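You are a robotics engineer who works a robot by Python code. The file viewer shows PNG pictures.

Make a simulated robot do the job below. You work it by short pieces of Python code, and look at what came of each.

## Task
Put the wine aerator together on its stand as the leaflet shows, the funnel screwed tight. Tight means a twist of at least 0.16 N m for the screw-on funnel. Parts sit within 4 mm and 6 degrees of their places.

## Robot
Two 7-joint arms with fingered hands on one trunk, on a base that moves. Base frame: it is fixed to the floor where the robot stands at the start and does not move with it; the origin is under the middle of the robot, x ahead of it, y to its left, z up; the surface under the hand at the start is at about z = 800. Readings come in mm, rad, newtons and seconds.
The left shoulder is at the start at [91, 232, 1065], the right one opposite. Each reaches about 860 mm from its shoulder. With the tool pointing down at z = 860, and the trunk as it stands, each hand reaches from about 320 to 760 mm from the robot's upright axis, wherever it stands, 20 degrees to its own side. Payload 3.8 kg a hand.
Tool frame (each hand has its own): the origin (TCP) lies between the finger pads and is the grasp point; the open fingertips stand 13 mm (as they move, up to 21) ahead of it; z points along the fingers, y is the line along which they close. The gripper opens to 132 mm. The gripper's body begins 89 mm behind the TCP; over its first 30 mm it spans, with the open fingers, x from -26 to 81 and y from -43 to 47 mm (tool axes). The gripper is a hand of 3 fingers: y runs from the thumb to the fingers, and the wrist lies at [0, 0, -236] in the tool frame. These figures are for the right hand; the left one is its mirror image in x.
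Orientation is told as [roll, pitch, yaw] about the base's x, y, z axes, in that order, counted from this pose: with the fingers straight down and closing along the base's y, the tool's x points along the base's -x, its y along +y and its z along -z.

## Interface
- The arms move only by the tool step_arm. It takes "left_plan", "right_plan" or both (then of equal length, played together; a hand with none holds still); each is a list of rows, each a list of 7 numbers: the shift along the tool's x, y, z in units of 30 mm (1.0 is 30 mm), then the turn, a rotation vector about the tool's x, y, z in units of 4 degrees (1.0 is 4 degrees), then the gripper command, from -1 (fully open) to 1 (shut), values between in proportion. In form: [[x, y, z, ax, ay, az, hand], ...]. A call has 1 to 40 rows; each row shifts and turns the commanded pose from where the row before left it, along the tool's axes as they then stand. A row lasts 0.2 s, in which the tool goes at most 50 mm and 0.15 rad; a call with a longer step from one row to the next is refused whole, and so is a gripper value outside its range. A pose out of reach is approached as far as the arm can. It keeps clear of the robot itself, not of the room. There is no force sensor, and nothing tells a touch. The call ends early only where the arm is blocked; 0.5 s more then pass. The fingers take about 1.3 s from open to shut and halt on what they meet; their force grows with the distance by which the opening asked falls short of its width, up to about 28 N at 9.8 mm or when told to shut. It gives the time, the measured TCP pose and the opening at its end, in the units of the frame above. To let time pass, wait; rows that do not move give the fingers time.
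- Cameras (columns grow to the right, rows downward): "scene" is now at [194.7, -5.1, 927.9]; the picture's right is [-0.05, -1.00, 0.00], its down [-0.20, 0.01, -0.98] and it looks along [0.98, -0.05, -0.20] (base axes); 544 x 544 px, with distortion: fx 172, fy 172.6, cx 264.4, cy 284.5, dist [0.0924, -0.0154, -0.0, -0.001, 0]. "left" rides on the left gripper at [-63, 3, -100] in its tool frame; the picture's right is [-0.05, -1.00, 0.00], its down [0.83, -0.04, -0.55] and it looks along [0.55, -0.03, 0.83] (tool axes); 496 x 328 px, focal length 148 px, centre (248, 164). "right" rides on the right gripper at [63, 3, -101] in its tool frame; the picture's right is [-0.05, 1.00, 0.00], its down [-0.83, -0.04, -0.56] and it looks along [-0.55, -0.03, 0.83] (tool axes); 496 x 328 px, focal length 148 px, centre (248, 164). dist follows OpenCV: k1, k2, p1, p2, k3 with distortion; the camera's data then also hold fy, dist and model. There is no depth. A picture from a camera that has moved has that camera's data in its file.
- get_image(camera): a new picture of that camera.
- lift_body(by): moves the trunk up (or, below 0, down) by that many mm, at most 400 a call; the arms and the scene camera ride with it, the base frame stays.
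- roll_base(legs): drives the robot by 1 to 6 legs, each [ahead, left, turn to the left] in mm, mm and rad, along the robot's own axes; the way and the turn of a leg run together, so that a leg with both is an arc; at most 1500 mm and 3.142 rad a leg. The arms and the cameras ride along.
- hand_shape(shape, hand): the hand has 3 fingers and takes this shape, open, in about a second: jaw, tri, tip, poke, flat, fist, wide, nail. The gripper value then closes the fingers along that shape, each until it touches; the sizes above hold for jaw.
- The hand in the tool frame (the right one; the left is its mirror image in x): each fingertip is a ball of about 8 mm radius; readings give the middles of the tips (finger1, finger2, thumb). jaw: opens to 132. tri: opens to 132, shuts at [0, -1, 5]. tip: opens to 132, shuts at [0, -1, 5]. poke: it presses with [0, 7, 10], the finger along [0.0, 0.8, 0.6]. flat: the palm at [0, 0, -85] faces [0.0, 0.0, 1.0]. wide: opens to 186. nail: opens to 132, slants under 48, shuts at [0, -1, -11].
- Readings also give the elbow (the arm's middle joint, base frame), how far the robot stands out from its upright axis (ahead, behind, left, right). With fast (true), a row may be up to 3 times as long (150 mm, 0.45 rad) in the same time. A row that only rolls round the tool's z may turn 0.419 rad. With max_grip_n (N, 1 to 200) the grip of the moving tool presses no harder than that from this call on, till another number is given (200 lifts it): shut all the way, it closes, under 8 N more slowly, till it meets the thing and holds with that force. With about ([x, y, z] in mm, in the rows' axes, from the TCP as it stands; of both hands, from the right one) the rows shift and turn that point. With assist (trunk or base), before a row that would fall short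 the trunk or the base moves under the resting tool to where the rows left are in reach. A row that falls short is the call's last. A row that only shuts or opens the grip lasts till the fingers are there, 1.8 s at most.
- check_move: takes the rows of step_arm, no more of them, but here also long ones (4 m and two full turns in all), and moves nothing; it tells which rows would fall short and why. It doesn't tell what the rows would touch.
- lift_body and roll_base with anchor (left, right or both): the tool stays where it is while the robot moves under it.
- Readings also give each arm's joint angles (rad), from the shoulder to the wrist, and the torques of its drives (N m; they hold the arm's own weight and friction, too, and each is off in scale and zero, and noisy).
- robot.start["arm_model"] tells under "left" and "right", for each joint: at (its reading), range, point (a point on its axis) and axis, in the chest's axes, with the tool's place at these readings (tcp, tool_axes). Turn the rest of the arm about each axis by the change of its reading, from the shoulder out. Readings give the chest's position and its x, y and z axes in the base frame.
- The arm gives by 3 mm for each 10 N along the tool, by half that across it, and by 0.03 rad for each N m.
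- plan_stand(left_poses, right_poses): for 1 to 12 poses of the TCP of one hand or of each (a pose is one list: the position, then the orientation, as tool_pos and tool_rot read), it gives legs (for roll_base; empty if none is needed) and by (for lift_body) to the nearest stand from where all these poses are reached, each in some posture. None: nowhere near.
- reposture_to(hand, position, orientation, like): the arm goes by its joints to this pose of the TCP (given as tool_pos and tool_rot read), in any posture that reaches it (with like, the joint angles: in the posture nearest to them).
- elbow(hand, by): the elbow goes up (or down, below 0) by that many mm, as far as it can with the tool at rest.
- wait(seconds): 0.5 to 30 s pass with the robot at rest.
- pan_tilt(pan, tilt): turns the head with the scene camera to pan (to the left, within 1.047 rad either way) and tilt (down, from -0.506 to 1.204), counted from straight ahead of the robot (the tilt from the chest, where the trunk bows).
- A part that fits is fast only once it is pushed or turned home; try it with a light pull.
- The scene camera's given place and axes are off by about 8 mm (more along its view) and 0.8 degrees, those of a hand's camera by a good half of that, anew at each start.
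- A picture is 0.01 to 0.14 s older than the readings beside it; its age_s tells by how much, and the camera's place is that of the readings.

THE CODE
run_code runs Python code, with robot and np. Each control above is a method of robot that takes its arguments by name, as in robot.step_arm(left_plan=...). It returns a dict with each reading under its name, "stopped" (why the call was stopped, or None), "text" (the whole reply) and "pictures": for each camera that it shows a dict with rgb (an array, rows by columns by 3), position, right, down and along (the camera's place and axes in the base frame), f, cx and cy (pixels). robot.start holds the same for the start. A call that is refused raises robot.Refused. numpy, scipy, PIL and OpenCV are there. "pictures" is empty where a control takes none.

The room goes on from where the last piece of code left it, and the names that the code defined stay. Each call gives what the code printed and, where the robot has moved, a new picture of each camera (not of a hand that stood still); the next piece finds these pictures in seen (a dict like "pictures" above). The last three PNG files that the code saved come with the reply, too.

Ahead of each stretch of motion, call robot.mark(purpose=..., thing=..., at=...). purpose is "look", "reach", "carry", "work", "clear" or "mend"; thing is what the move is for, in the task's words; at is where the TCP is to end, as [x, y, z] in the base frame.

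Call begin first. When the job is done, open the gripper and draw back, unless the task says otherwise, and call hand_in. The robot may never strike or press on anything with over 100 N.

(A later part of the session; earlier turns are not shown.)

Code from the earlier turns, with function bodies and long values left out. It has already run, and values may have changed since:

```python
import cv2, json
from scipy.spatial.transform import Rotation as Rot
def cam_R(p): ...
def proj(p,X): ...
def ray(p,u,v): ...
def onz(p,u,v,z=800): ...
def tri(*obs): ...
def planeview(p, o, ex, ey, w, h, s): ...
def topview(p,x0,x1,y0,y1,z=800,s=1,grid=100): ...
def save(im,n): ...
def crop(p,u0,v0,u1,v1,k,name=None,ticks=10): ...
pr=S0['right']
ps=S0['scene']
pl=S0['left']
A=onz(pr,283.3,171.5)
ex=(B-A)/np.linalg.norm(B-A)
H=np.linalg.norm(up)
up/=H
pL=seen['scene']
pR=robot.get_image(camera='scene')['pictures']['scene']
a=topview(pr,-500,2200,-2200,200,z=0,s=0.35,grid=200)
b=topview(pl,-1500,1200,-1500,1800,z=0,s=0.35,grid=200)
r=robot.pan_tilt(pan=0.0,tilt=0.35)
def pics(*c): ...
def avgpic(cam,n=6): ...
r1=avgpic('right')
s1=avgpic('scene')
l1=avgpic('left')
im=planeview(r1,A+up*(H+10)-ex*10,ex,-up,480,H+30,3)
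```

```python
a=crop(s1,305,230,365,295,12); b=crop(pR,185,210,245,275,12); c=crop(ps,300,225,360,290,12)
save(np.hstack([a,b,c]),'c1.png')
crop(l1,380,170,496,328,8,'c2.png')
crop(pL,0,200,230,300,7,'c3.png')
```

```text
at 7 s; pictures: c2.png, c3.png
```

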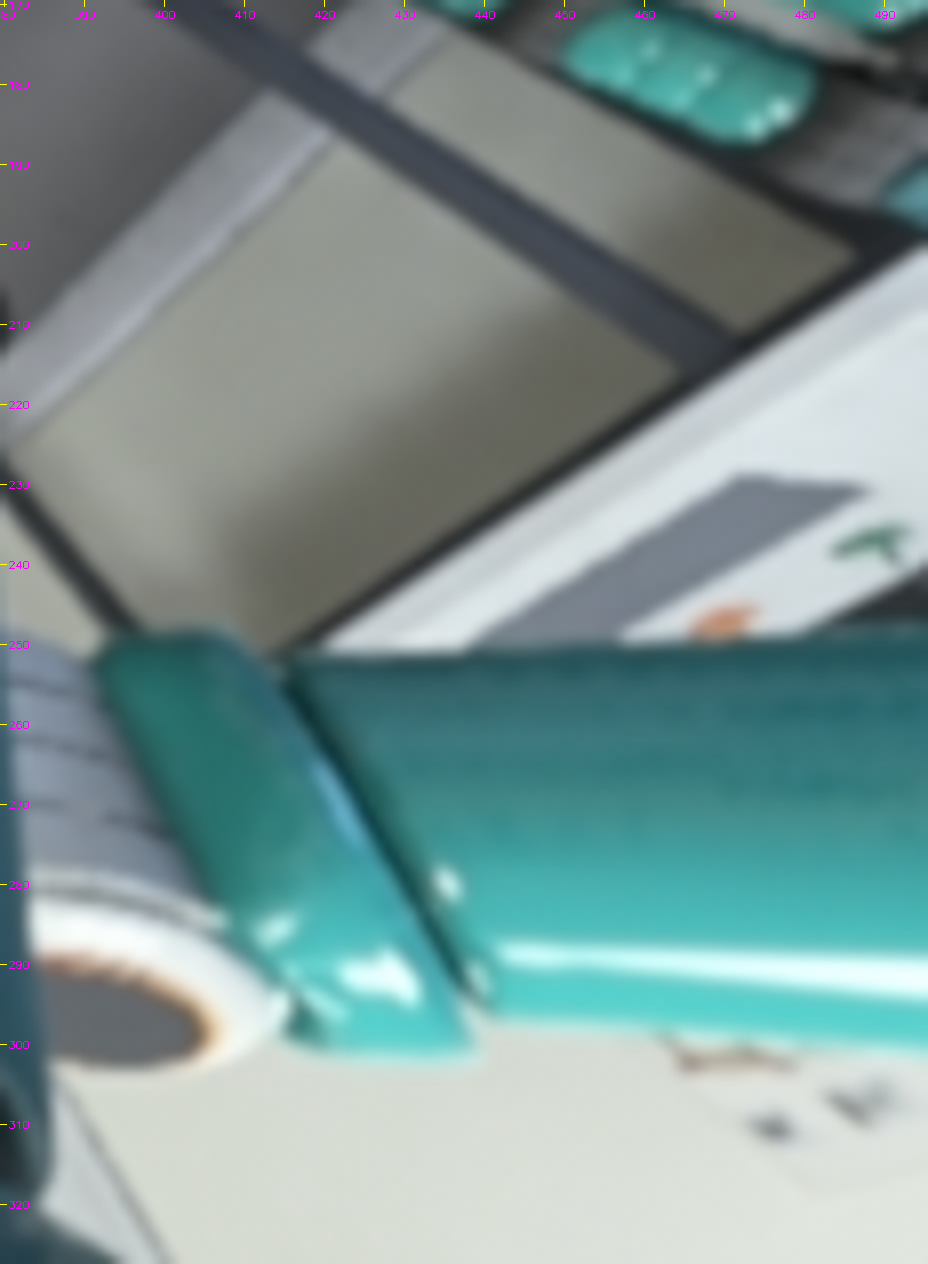

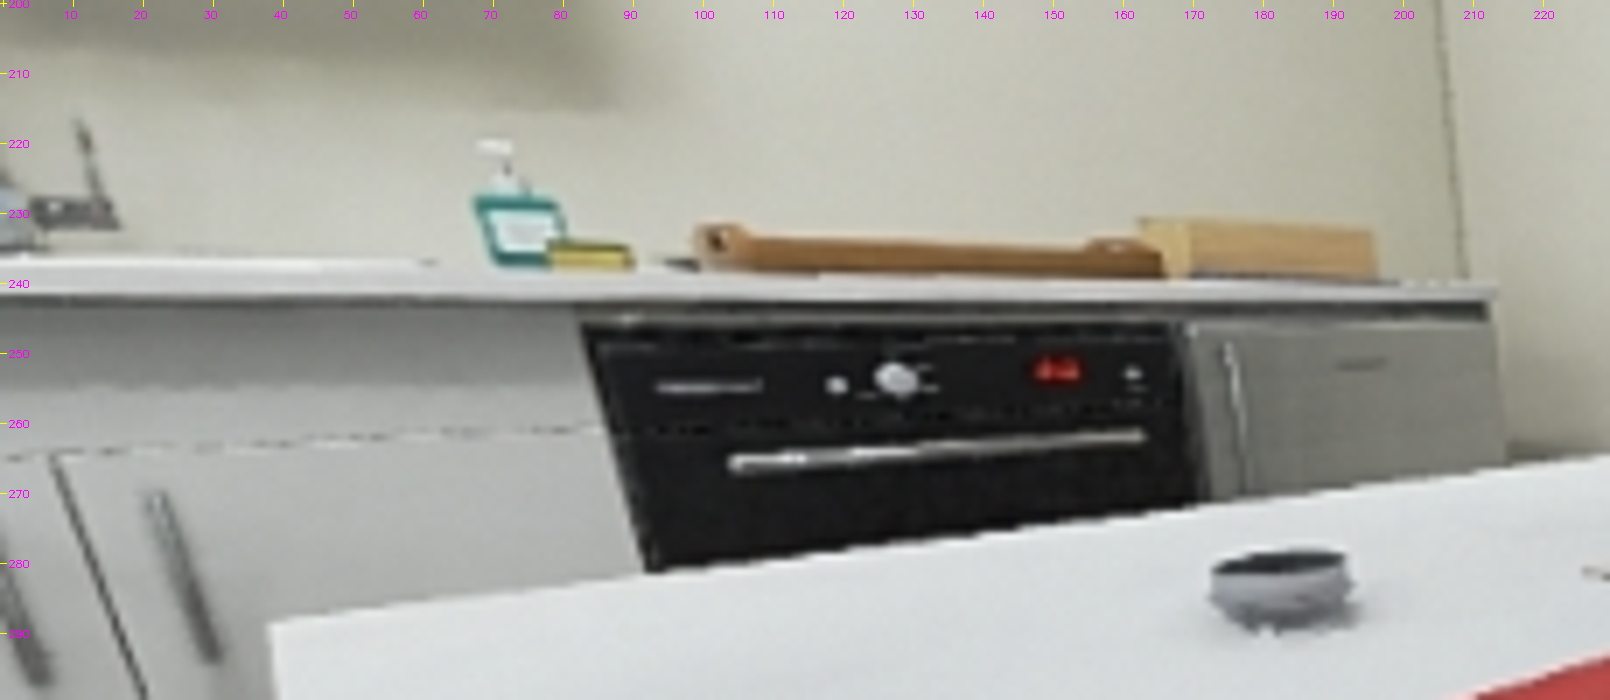

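View /workdir/runs/start0/c1.png

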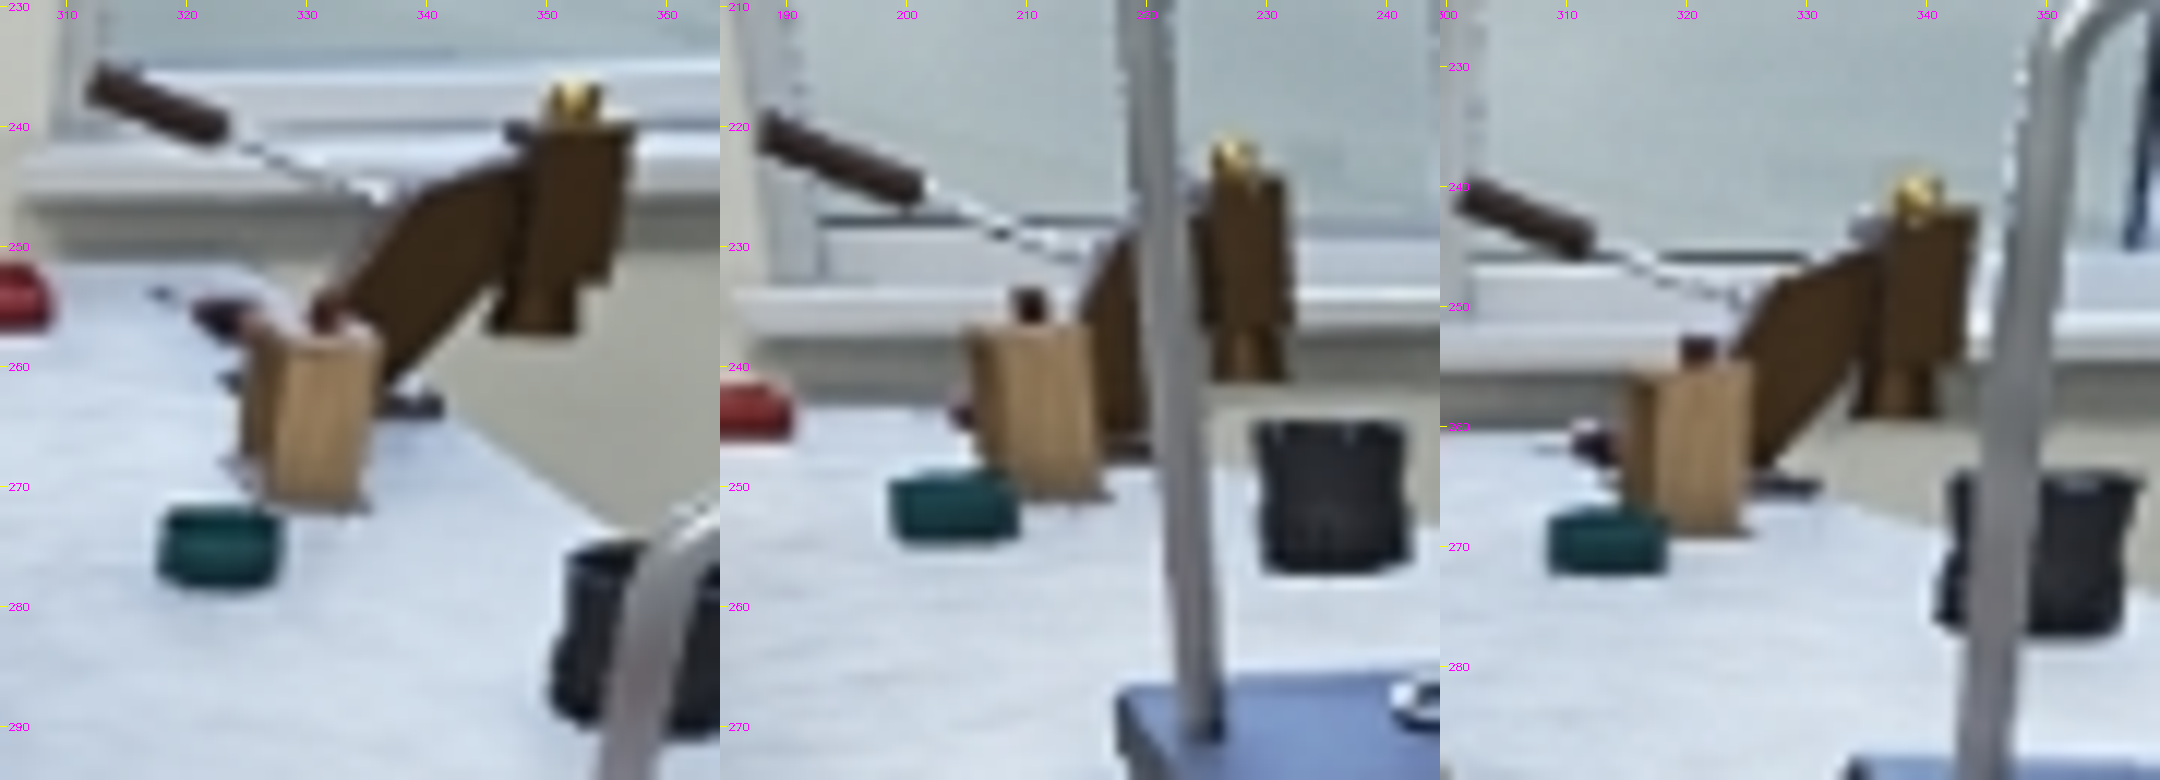

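```python
for z in (750,800,850,900):
    print(z,onz(l1,470,247,z).round(),onz(l1,487,237,z).round(), onz(l1,420,250,z).round(), onz(l1,495,200,z).round())
print('leg',onz(l1,384,158,0))
print(tri((r1,12,240),(s1,511,252)))
a=topview(s1,100,2000,-700,900,s=0.55); b=topview(r1,100,2000,-700,900,s=0.55)
save(np.hstack([a,b]),'top.png')
crop(l1,420,195,496,260,16,'c2.png')
crop(pl,380,150,496,328,6,'c3.png')
```

```text
750 [ -650. -1702.   750.] [ -506. -1703.   750.] [ -714. -1329.   750.] [ -122. -1373.   750.]
800 [ -559. -1552.   800.] [ -427. -1554.   800.] [ -618. -1210.   800.] [  -74. -1251.   800.]
850 [ -468. -1403.   850.] [ -347. -1404.   850.] [ -522. -1090.   850.] [  -25. -1128.   850.]
900 [ -378. -1254.   900.] [ -268. -1255.   900.] [-426. -971.  900.] [   23. -1005.   900.]
leg [ -281.31381558 -1367.53691335     0.        ]
(array([ 649.15301835, -681.25559301, 1050.49041005]), [array([ 66.8, -13.2]), array([ 69.5, -25.2])])
at 7 s; pictures: top.png, c2.png, c3.png
```

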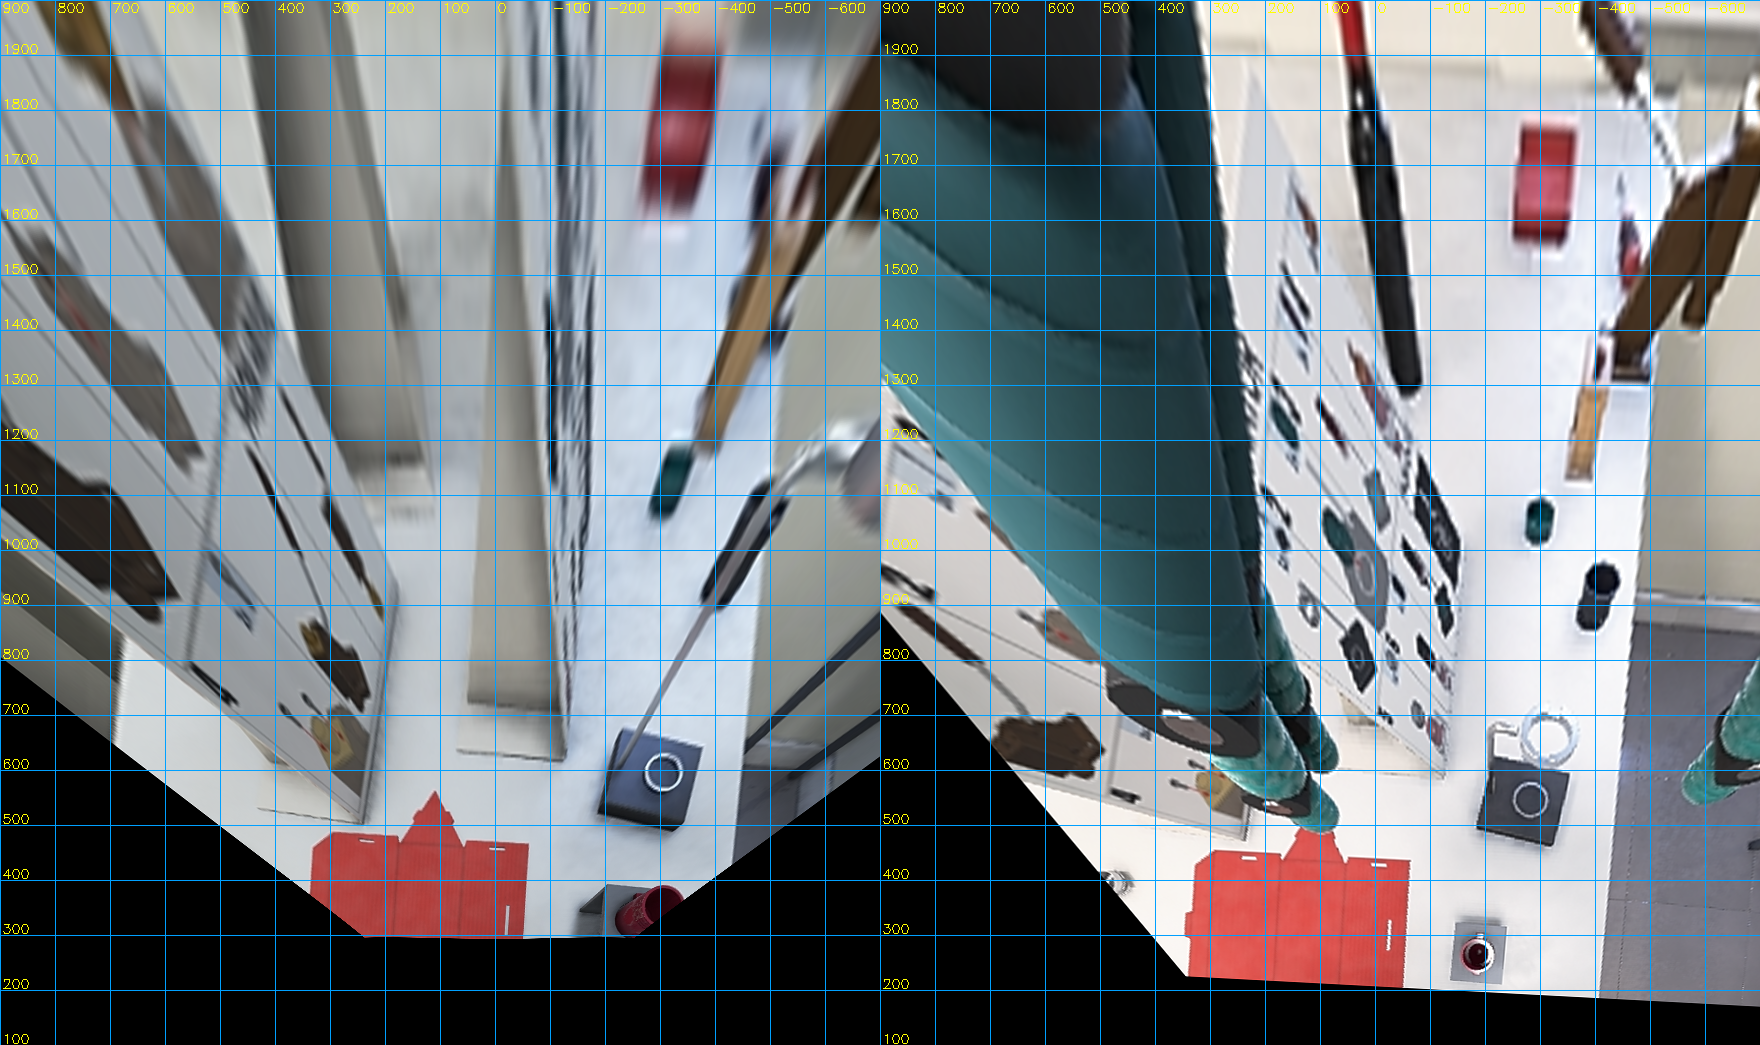

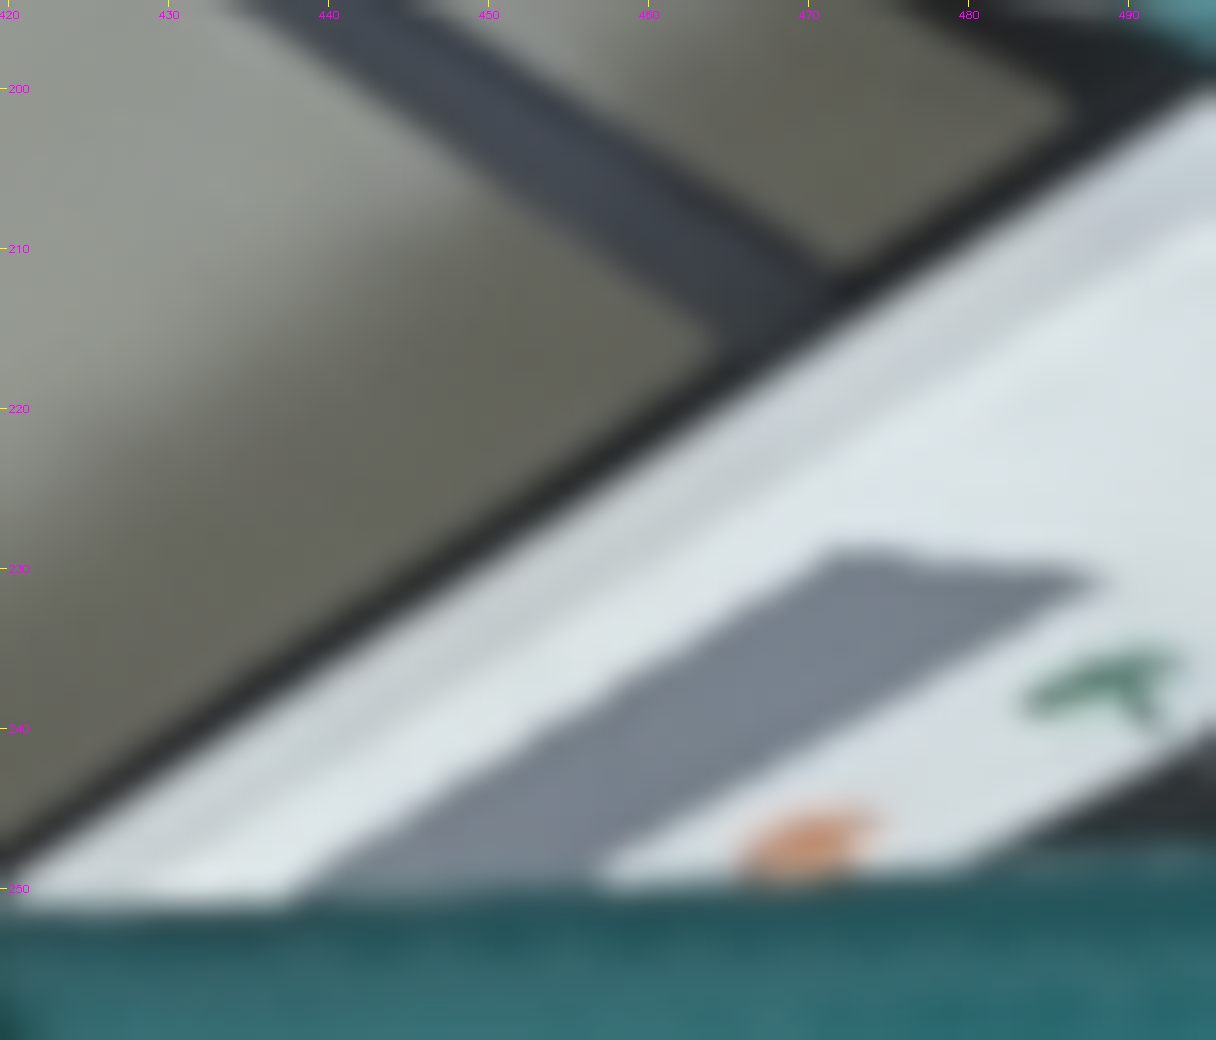

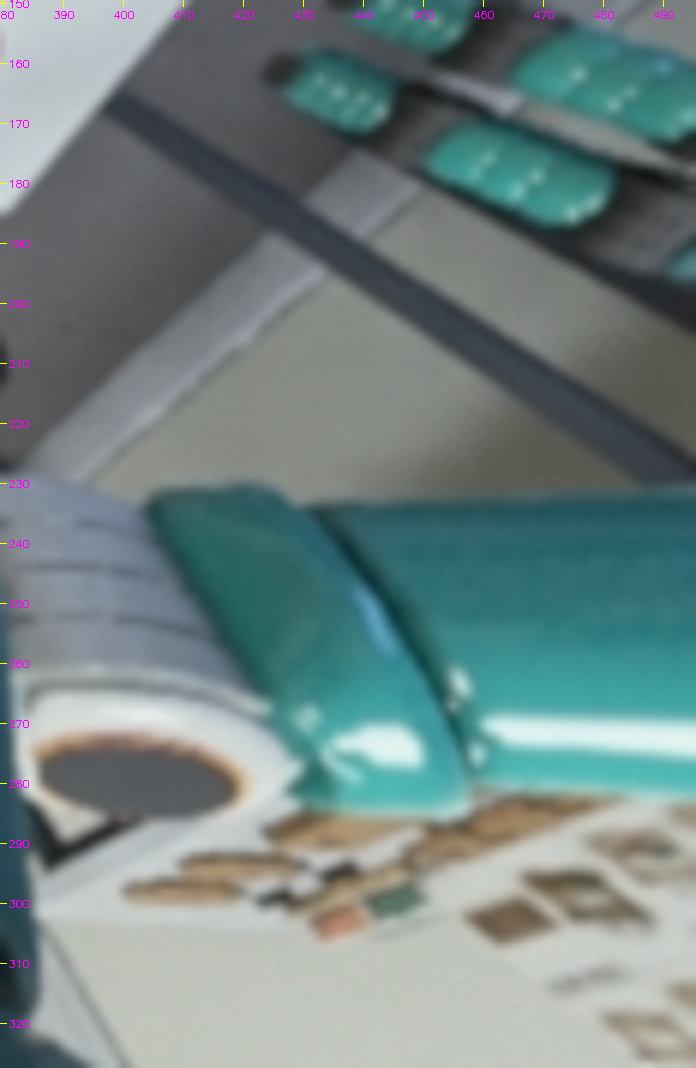

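```python
R0=np.diag([-1.,1,-1])
def RofRPY(rpy): return Rot.from_euler('xyz',rpy).as_matrix()@R0
def RPYofR(R): return Rot.from_matrix(R@R0.T).as_euler('xyz')
def Rd(roll=0,pitch=0,yaw=0): return RofRPY(np.radians([roll,pitch,yaw]))
ST={}
def upd(r):
    for k,v in r.items():
        if k not in('pictures',): ST[k]=v
    return r
def state():
    r=robot.get_image(camera='scene')
    return r
upd(r)
print(state().keys())
def pose(h): return np.array(ST[h+'_tool_pos'],float), RofRPY(ST[h+'_tool_rot'])
def gcmd(w,full=132.): return float(np.clip(1-2*w/full,-1,1))
from scipy.interpolate import PchipInterpolator
def path(p0,R0_,wps,vmax=40.,wmax=0.12,n=None,ease=True):
    # wps: list of (pos,R); smooth path -> list of poses
    P=[np.array(p0,float)]+[np.array(w[0],float) for w in wps]; Rs=[R0_]+[w[1] for w in wps]
    rv=[Rot.from_matrix(Rs[i].T@Rs[i+1]).as_rotvec() for i in range(len(wps))]
    cost=[max(np.linalg.norm(P[i+1]-P[i])/vmax,np.linalg.norm(rv[i])/wmax,1e-3) for i in range(len(wps))]
    s=np.r_[0,np.cumsum(cost)]
    f=PchipInterpolator(s,np.array(P)) if len(P)>2 else (lambda t:P[0]+(P[1]-P[0])*t/s[1])
    N=n or max(1,int(np.ceil(s[-1]))+(2 if ease and s[-1]>1.5 else 0))
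    w=np.ones(N)
    if ease and N>=4: w[0]=0.4; w[-1]=0.3; w[1]=0.8; w[-2]=0.65
    ts=np.cumsum(w)/w.sum()*s[-1]; out=[]
    for t in ts:
        i=min(np.searchsorted(s,t-1e-9)-1,len(wps)-1); i=max(i,0); a=(t-s[i])/cost[i]
        out.append((np.array(f(min(t,s[-1]))),Rs[i]@Rot.from_rotvec(rv[i]*a).as_matrix()))
    return out
def torows(p,R,poses,g0,g1=None):
    rows=[]; N=len(poses); g1=g0 if g1 is None else g1
    for k,(q,Q) in enumerate(poses):
        d=R.T@(q-p)/30.; a=Rot.from_matrix(R.T@Q).as_rotvec()/np.radians(4)
        g=g0+(g1-g0)*min(1,(k+1)/max(1,0.7*N))
        rows.append([*map(float,d),*map(float,a),float(g)]); p,R=q,Q
    return rows
G={'left':-1.,'right':-1.}
def mk(h,wps,g=None,**kw):
    p,R=pose(h); return torows(p,R,path(p,R,wps,**kw),G[h],g)
def show(h):
    print(h,ST[h+'_tool_pos'],np.degrees(ST[h+'_tool_rot']).round(1),'w',ST[h+'_gripper_width'],'tips',ST[h+'_fingertips'],'\n q',ST[h+'_joint angles'],'tq',ST[h+'_joint torques'],'elbow',ST[h+'_elbow'])
def run(left=None,right=None,**kw):
    a={}
    if left is not None and right is not None:
        n=max(len(left),len(right))
        left=left+[[0,0,0,0,0,0,left[-1][6]]]*(n-len(left)); right=right+[[0,0,0,0,0,0,right[-1][6]]]*(n-len(right))
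    if left is not None: a['left_plan']=left
    if right is not None: a['right_plan']=right
    r=upd(robot.step_arm(**a,**kw))
    if left is not None: G['left']=left[-1][6]; show('left')
    if right is not None: G['right']=right[-1][6]; show('right')
    extra=[l for l in r['text'].split('\n') if l.split(':')[0] not in r]
    print('stopped',r['stopped'],extra,'t',r['clock'])
    return r
def go(h,wps,g=None,step={},**kw): return run(**{h:mk(h,wps,g,**kw)},**step)
def chk(h,rows): 
    r=robot.check_move(**{h+'_plan':rows}); print(r['text'])
print('corkscrew leaflet top corner',tri((s1,14,220.5),(pL,228.5,171.5),(l1,109,40)))
print('sieve',tri((l1,157,86.5),(pl,132.5,91.5),(pL,182.5,283)))
rows=mk('left',[([400,500,1170],Rd(0,-50,20)),([400,460,1000],Rd(0,0,70)),([402,450,828],Rd(0,0,70))])
print(len(rows)); chk('left',rows)
```

```text
dict_keys(['stopped', 'text', 'taken', 'pictures'])
corkscrew leaflet top corner (array([ 502.27970031,  370.84708629, 1068.13641249]), [array([-7.5,  1. ]), array([ 2.1, -0.7]), array([-0.3, -1.8])])
sieve (array([403.83786071, 446.78608266, 821.59714409]), [array([0.3, 0.5]), array([-1.1,  0.2]), array([1.2, 0.5])])
26
every row is in reach
left fingertips at the last pose, as now bent (base frame): [[335.0, 487.0, 825.0], [327.0, 465.0, 825.0], [471.0, 425.0, 826.0]]
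at 7 s; pictures: scene
```

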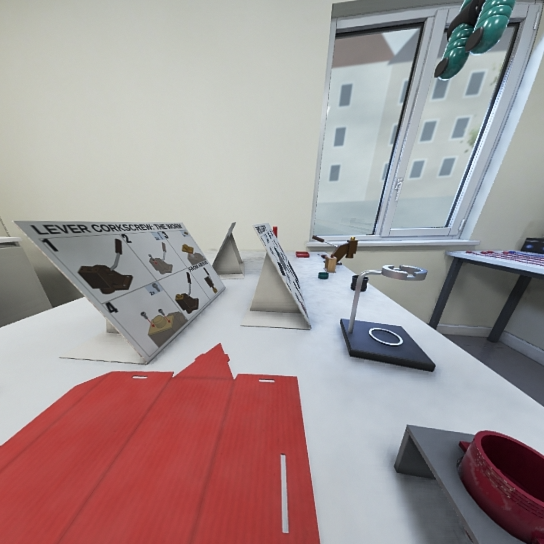

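```python
robot.mark(purpose="reach",thing="sieve",at=[410,490,1170])
go('left',[([410,490,1170],Rd(0,-45,15))])
l2=avgpic('left',3)
crop(l2,0,0,496,328,3,'c1.png',ticks=20)
save(topview(l2,100,2000,-700,900,s=0.7),'top.png')
```

```text
left [410.1, 489.7, 1170.8] [  0.5 -44.6  14.4] w 132.0 tips [[-12.3, 74.2, 5.6], [11.3, 74.0, 5.4], [-0.1, -75.3, 3.5]] 
 q [1.874, 2.173, -1.464, 2.19, -1.691, 1.117, -0.803] tq [4.04, -0.22, 4.71, -3.31, -0.46, -0.34, 0.13] elbow [-25.8, 542.5, 1286.5]
stopped None [] t 9.5
at 9 s; pictures: scene, left, c1.png, top.png
```

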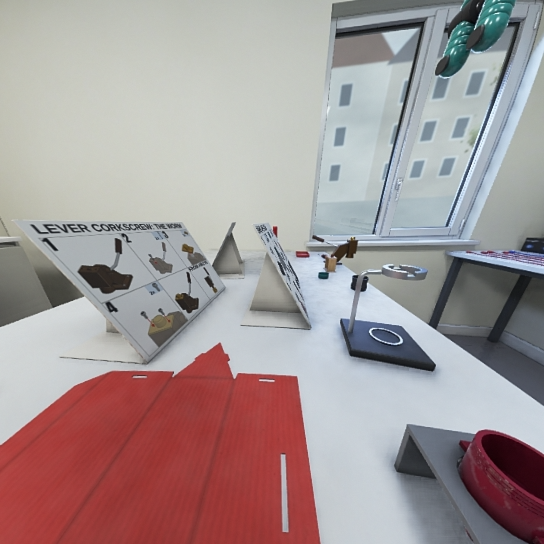

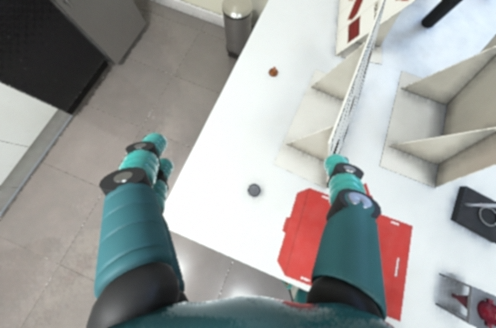

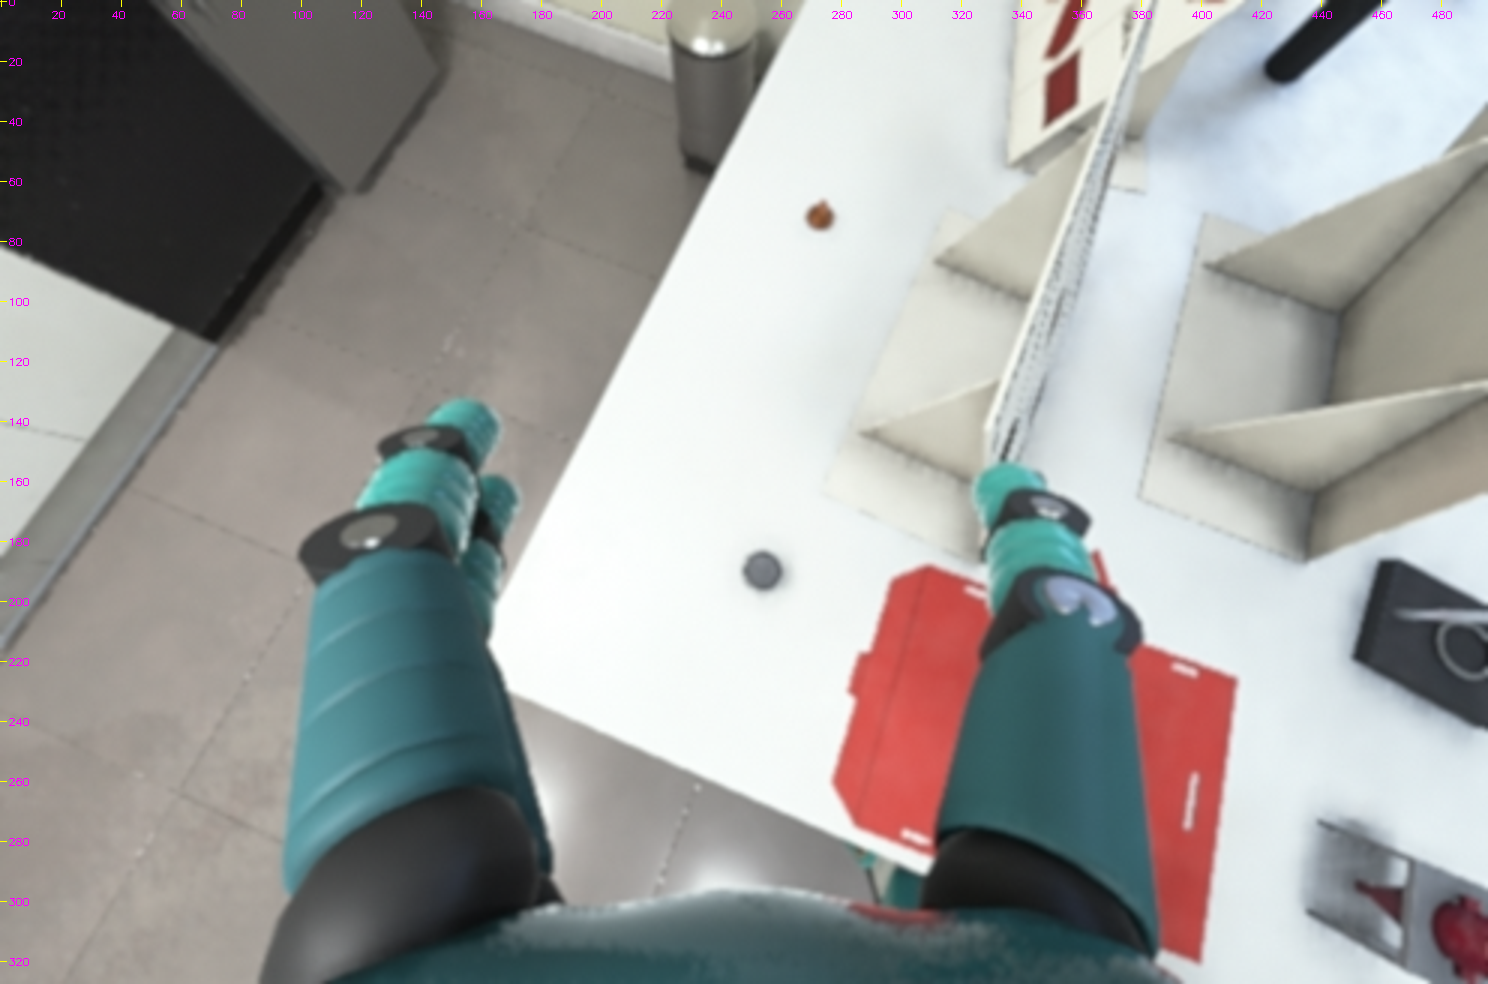

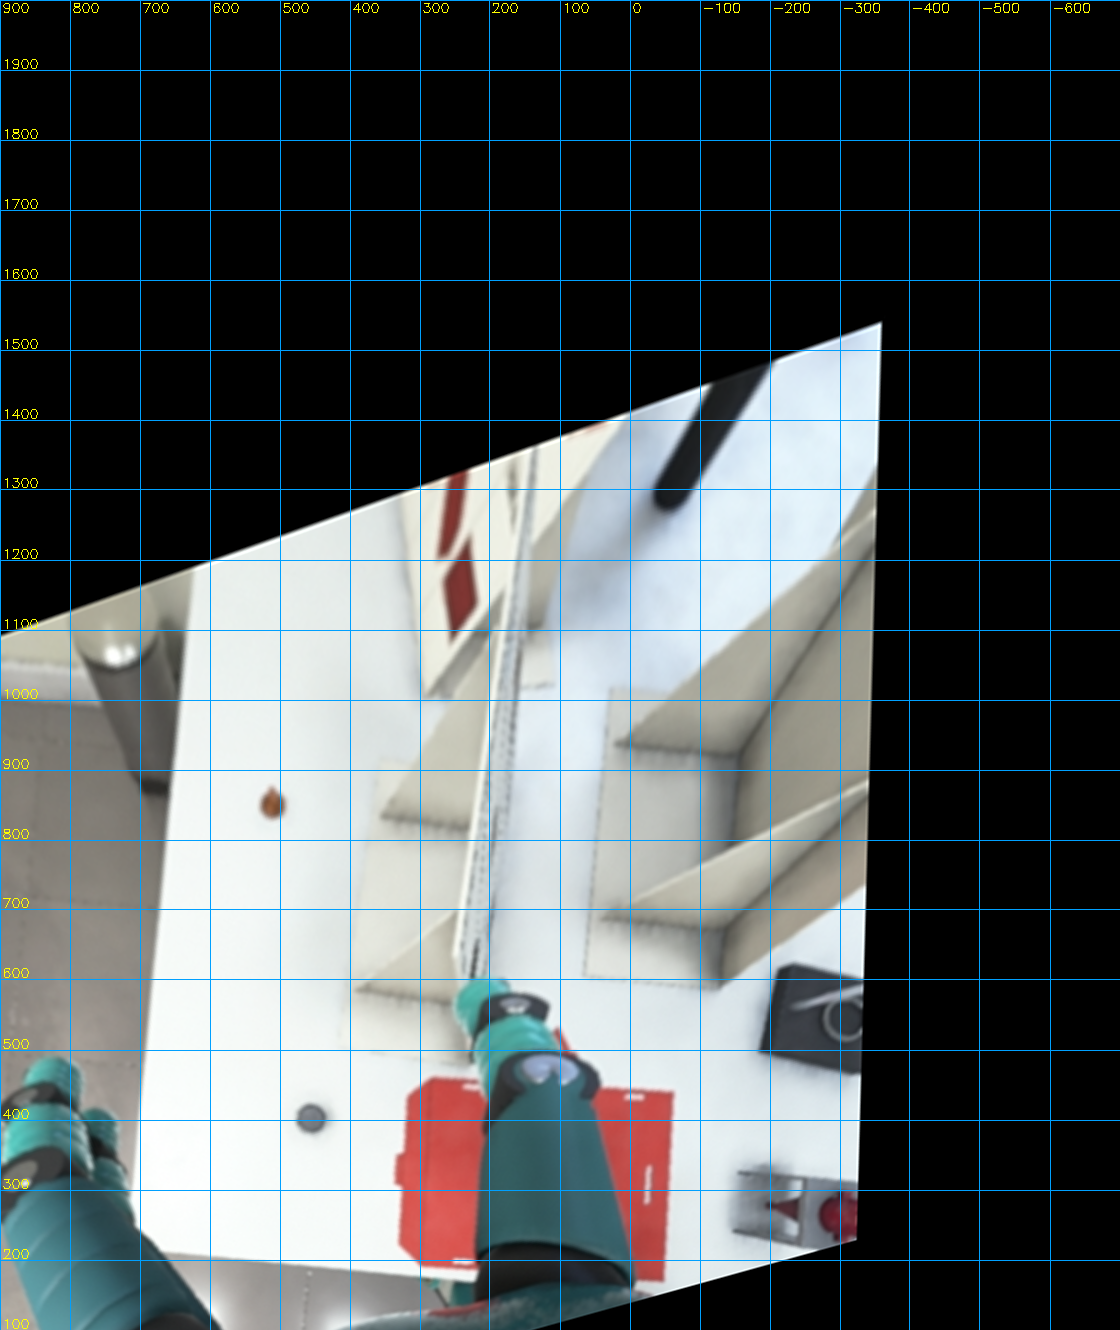

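```python
a=crop(l2,258,57,288,87,25); b=crop(l2,239,175,269,205,25); save(np.hstack([a,b]),'c1.png')
print(onz(l2,272.8,72,805), onz(l2,253.5,189.7,820))
print(robot.plan_stand(left_poses=[[845,510,830,0,0,0],[845,510,950,0,0,0]])['text'])
print(robot.plan_stand(left_poses=[[845,510,830,0,0,0.8],[845,510,950,0,0,0.8]])['text'])
crop(r1,235,5,285,70,18,'c2.png')
crop(l1,200,130,340,260,9,'c3.png')
```

```text
[845.32730982 510.94004326 805.        ] [401.99140687 457.94694409 820.        ]
legs: [[600.0, 825.0, 0.0], [0.0, 0.0, -0.524]]
by: -100.0
legs: [[600.0, 825.0, 0.0], [0.0, 0.0, -0.524]]
by: -100.0
at 9 s; pictures: scene, c1.png, c2.png, c3.png
```

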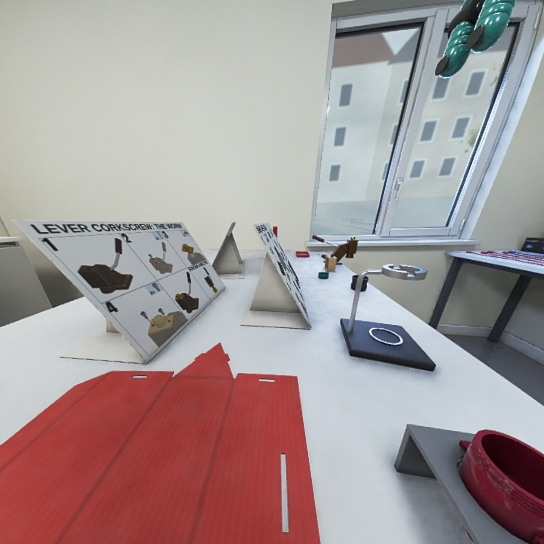

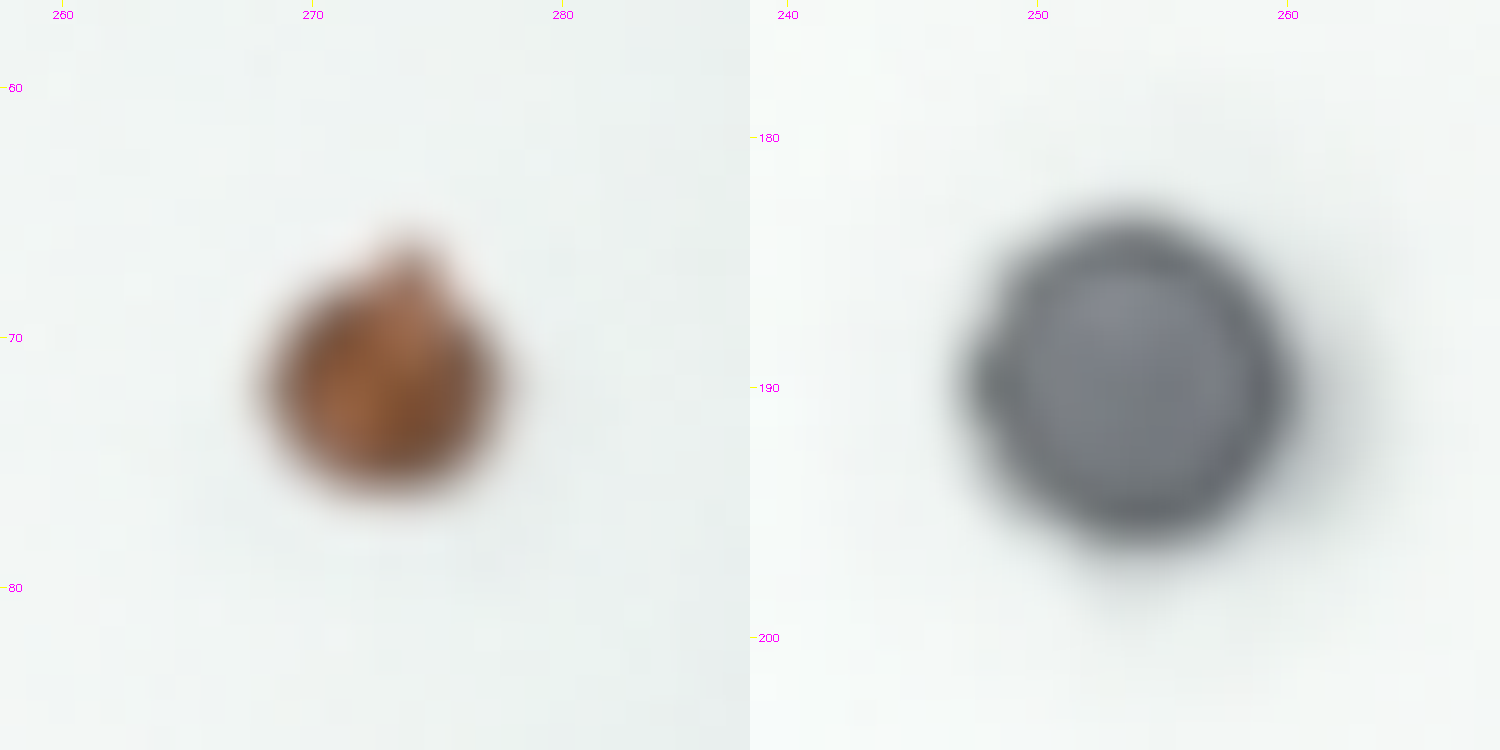

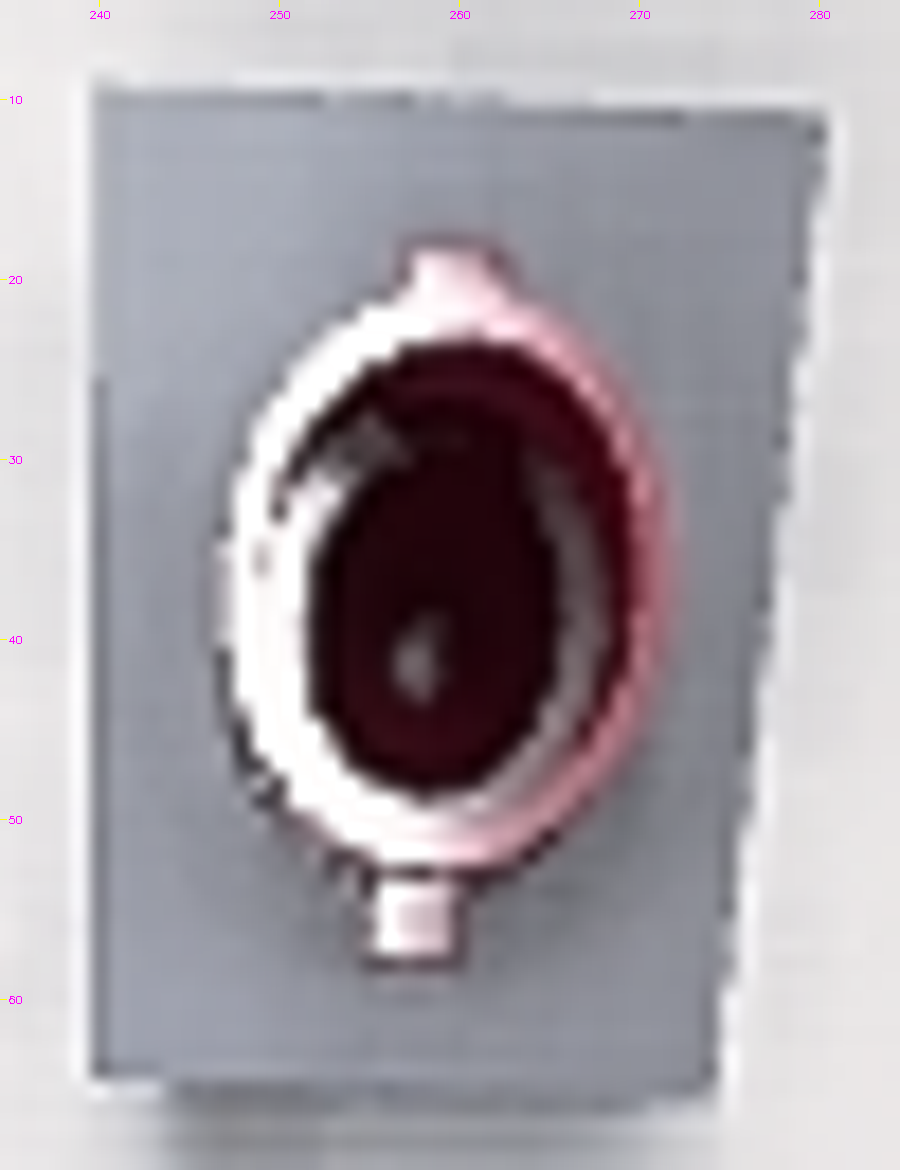

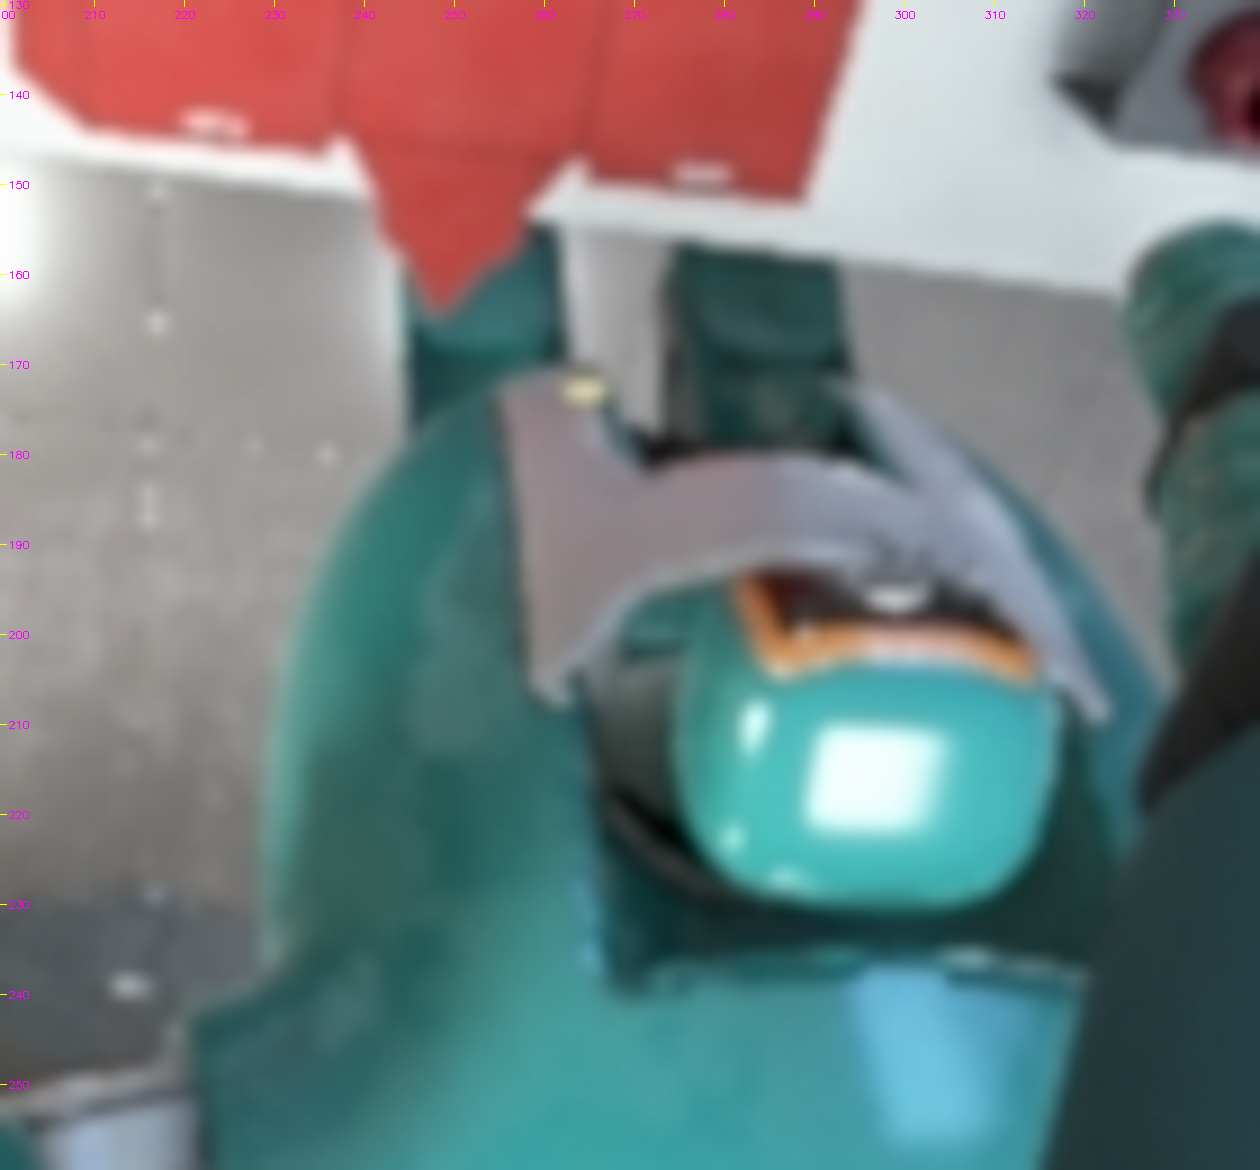

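```python
print('counter foot',[onz(l2,u,v,0).round() for u,v in [(0,218),(72,114),(120,64),(146,25)]])
print('stool', onz(l1,210,238,0).round(), onz(l1,178,232,0).round(), onz(l1,57,171,0).round(), onz(l1,0,95,0).round())
a=topview(l2,-1000,2000,-500,2200,z=0,s=0.33,grid=200); b=topview(l1,-2000,1000,-1500,2200,z=0,s=0.33,grid=200)
save(np.hstack([a,b]),'top.png')
from scipy.optimize import least_squares
AM=robot.start['arm_model']
def fk_chest(h,q):
    m=AM[h]; T=np.eye(4); pts=[]; axs=[]
    for i in range(7):
        a=np.array(m['axis'][i]); p=np.array(m['point'][i])
        pts.append(T[:3,:3]@p+T[:3,3]); axs.append(T[:3,:3]@a)
        Rr=Rot.from_rotvec(a/np.linalg.norm(a)*(q[i]-m['at'][i])).as_matrix(); M=np.eye(4); M[:3,:3]=Rr; M[:3,3]=p-Rr@p; T=T@M
    return T[:3,:3]@np.array(m['tcp'])+T[:3,3], T[:3,:3]@np.array(m['tool_axes']).T, np.array(pts), np.array(axs)
def chest(base=None):
    c=np.array(ST['chest position']); C=np.array(ST['chest axes']).T
    if base is None: return c,C
    x,y,t=ST['robot x, y, heading']; Z=Rot.from_euler('z',base[2]-t).as_matrix()
    return Z@(c-[x,y,0])+[base[0],base[1],0], Z@C
def fk(h,q,base=None):
    c,C=chest(base); p,R,pts,axs=fk_chest(h,q); return C@p+c, C@R, pts@C.T+c, axs@C.T
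def ik(h,p,R,q0=None,base=None,w=0.5):
    q0=np.array(ST[h+'_joint angles'] if q0 is None else q0); rg=np.array(AM[h]['range'])
    q0=np.clip(q0,rg[:,0]+1e-3,rg[:,1]-1e-3)
    def f(q):
        a,b,_,_=fk(h,q,base); return np.r_[a-p,300*Rot.from_matrix(b.T@R).as_rotvec(),w*(q-q0)]
    s=least_squares(f,q0,bounds=(rg[:,0],rg[:,1])); return s.x, np.linalg.norm(s.fun[:6])
for h in('left','right'):
    a,b,pts,_=fk(h,ST[h+'_joint angles']); print(a.round(1),ST[h+'_tool_pos'],np.degrees(RPYofR(b)).round(1),pts.round())
for yaw in(-120,-80,-40,0):
    q,e=ik('left',np.array([845,510,830]),Rd(0,0,yaw),base=[380,940,np.radians(-80)]); print(yaw,q.round(2),round(e,1))
```

```text
counter foot [array([-360., 2269.,    0.]), array([ 605., 2189.,    0.]), array([1224., 2020.,    0.]), array([1744., 1978.,    0.])]
stool [-1935.   658.     0.] [-1786.  1152.     0.] [-634. 2277.    0.] [ 166. 2231.    0.]
[ 410.4  490.4 1170.2] [410.1, 489.7, 1170.8] [  0.4 -44.6  14.6] [[   4.  174. 1178.]
 [  27.  235. 1201.]
 [   2.  326. 1223.]
 [ -28.  543. 1286.]
 [  67.  529. 1311.]
 [ 250.  447. 1339.]
 [ 288.  457. 1299.]]
[ 380.4 -219.6 1181.3] [379.9, -221.0, 1181.4] [-0.1 -0.4  0.1] [[   4. -174. 1178.]
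 [  27. -236. 1197.]
 [  90. -307. 1217.]
 [ 253. -453. 1280.]
 [ 309. -388. 1331.]
 [ 379. -219. 1418.]
 [ 379. -219. 1363.]]
-120 [ 1.37  1.19 -1.58  1.37 -1.44  1.14 -1.83] 0.0
-80 [ 1.38  1.19 -1.6   1.37 -1.43  1.13 -1.13] 0.0
-40 [ 1.4   1.19 -1.62  1.37 -1.42  1.12 -0.44] 0.0
0 [ 1.41  1.19 -1.64  1.37 -1.41  1.11  0.26] 0.0
at 9 s; pictures: none, as the robot has not moved
```

```python
def legto(a,b):
    dth=b[2]-a[2]; c,s=np.cos(a[2]),np.sin(a[2]); d=np.array([[c,s],[-s,c]])@(np.array(b[:2])-a[:2])
    if abs(dth)<1e-6: return [float(d[0]),float(d[1]),0.]
    V=np.array([[np.sin(dth),-(1-np.cos(dth))],[1-np.cos(dth),np.sin(dth)]])/dth
    v=np.linalg.solve(V,d); return [float(v[0]),float(v[1]),float(dth)]
def legs(wps):
    a=np.array(ST['robot x, y, heading'],float); L=[]; tr=[]
    for w in wps:
        b=np.array([w[0],w[1],np.radians(w[2])]); l=legto(a,b); L.append(l); p=a.copy()
        for i in range(50):
            th=p[2]+l[2]/100; p=p+np.array([np.cos(th)*l[0]-np.sin(th)*l[1],np.sin(th)*l[0]+np.cos(th)*l[1],l[2]])/50; tr.append(p)
        a=b
    return L,np.array(tr)
TAB=np.array([[221,713],[109,-394],[1830,-545],[1930,570]],np.float32)
def tabdist(tr): return np.array([-cv2.pointPolygonTest(TAB,(float(x),float(y)),True) for x,y,_ in tr])
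L,tr=legs([(-130,600,-5),(390,950,-88)])
print(np.round(L,2), tabdist(tr)[::5].round(), tr[::10].round(1))
robot.mark(purpose="reach",thing="orange insert (diffuser) of the wine aerator",at=[895,560,1170])
r=upd(robot.roll_base(legs=L)); print(r['text'])
```

```text
[[-1.5854e+02  5.9241e+02 -9.0000e-02]
 [ 1.1375e+02  6.7567e+02 -1.4500e+00]] [150. 171. 192. 213. 233. 252. 271. 289. 307. 324. 336. 318. 292. 262.
 238. 222. 218. 224. 240. 250.] [[-4.000e-01  1.330e+01 -0.000e+00]
 [-3.090e+01  1.321e+02 -0.000e+00]
 [-5.940e+01  2.514e+02 -0.000e+00]
 [-8.580e+01  3.712e+02 -1.000e-01]
 [-1.100e+02  4.914e+02 -1.000e-01]
 [-1.264e+02  6.132e+02 -1.000e-01]
 [-6.970e+01  7.375e+02 -4.000e-01]
 [ 2.010e+01  8.403e+02 -7.000e-01]
 [ 1.356e+02  9.133e+02 -1.000e+00]
 [ 2.670e+02  9.502e+02 -1.300e+00]]
clock: 21.9
left_tool_pos: [647.3, 946.2, 1170.9]
left_tool_rot: [0.008, -0.779, -0.444]
left_gripper_width: 132.0
left_shape: jaw
left_fingertips: [[-12.3, 74.2, 5.6], [11.3, 74.0, 5.4], [-0.1, -75.3, 3.5]]
left_joint angles: [1.874, 2.171, -1.464, 2.192, -1.693, 1.117, -0.801]
left_joint torques: [4.42, -0.32, 4.75, -3.16, -0.52, -0.27, 0.14]
left_elbow: [346.5, 1268.2, 1288.1]
right_tool_pos: [170.5, 421.0, 1182.3]
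right_tool_rot: [-0.002, -0.007, -0.696]
right_gripper_width: 132.1
right_shape: jaw
right_fingertips: [[12.5, 74.1, 4.8], [-11.0, 74.0, 5.4], [-0.2, -75.5, 3.7]]
right_joint angles: [1.676, 1.204, -0.806, 1.873, 1.965, -2.011, -0.396]
right_joint torques: [13.25, 4.05, 5.79, -1.55, 0.03, -0.05, -0.02]
right_elbow: [-79.5, 325.6, 1276.8]
trunk travel left (down, up): [-479.0, 2.0]
robot x, y, heading: [18.9, 831.5, -0.694]
stands out: [446.0, 280.0, 616.0, 526.0]
chest position: [6.8, 843.6, 1182.2]
chest axes: [[0.7611, -0.6351, -0.132], [0.6407, 0.7678, 0.0], [0.1014, -0.0846, 0.9912]]
head pan, tilt: [0.002, 0.351]
stopped in leg 2: the robot was blocked (the scanner: something stands in the base's way); the commanded pose is now the measured one
at 22 s; pictures: scene, right, left
```

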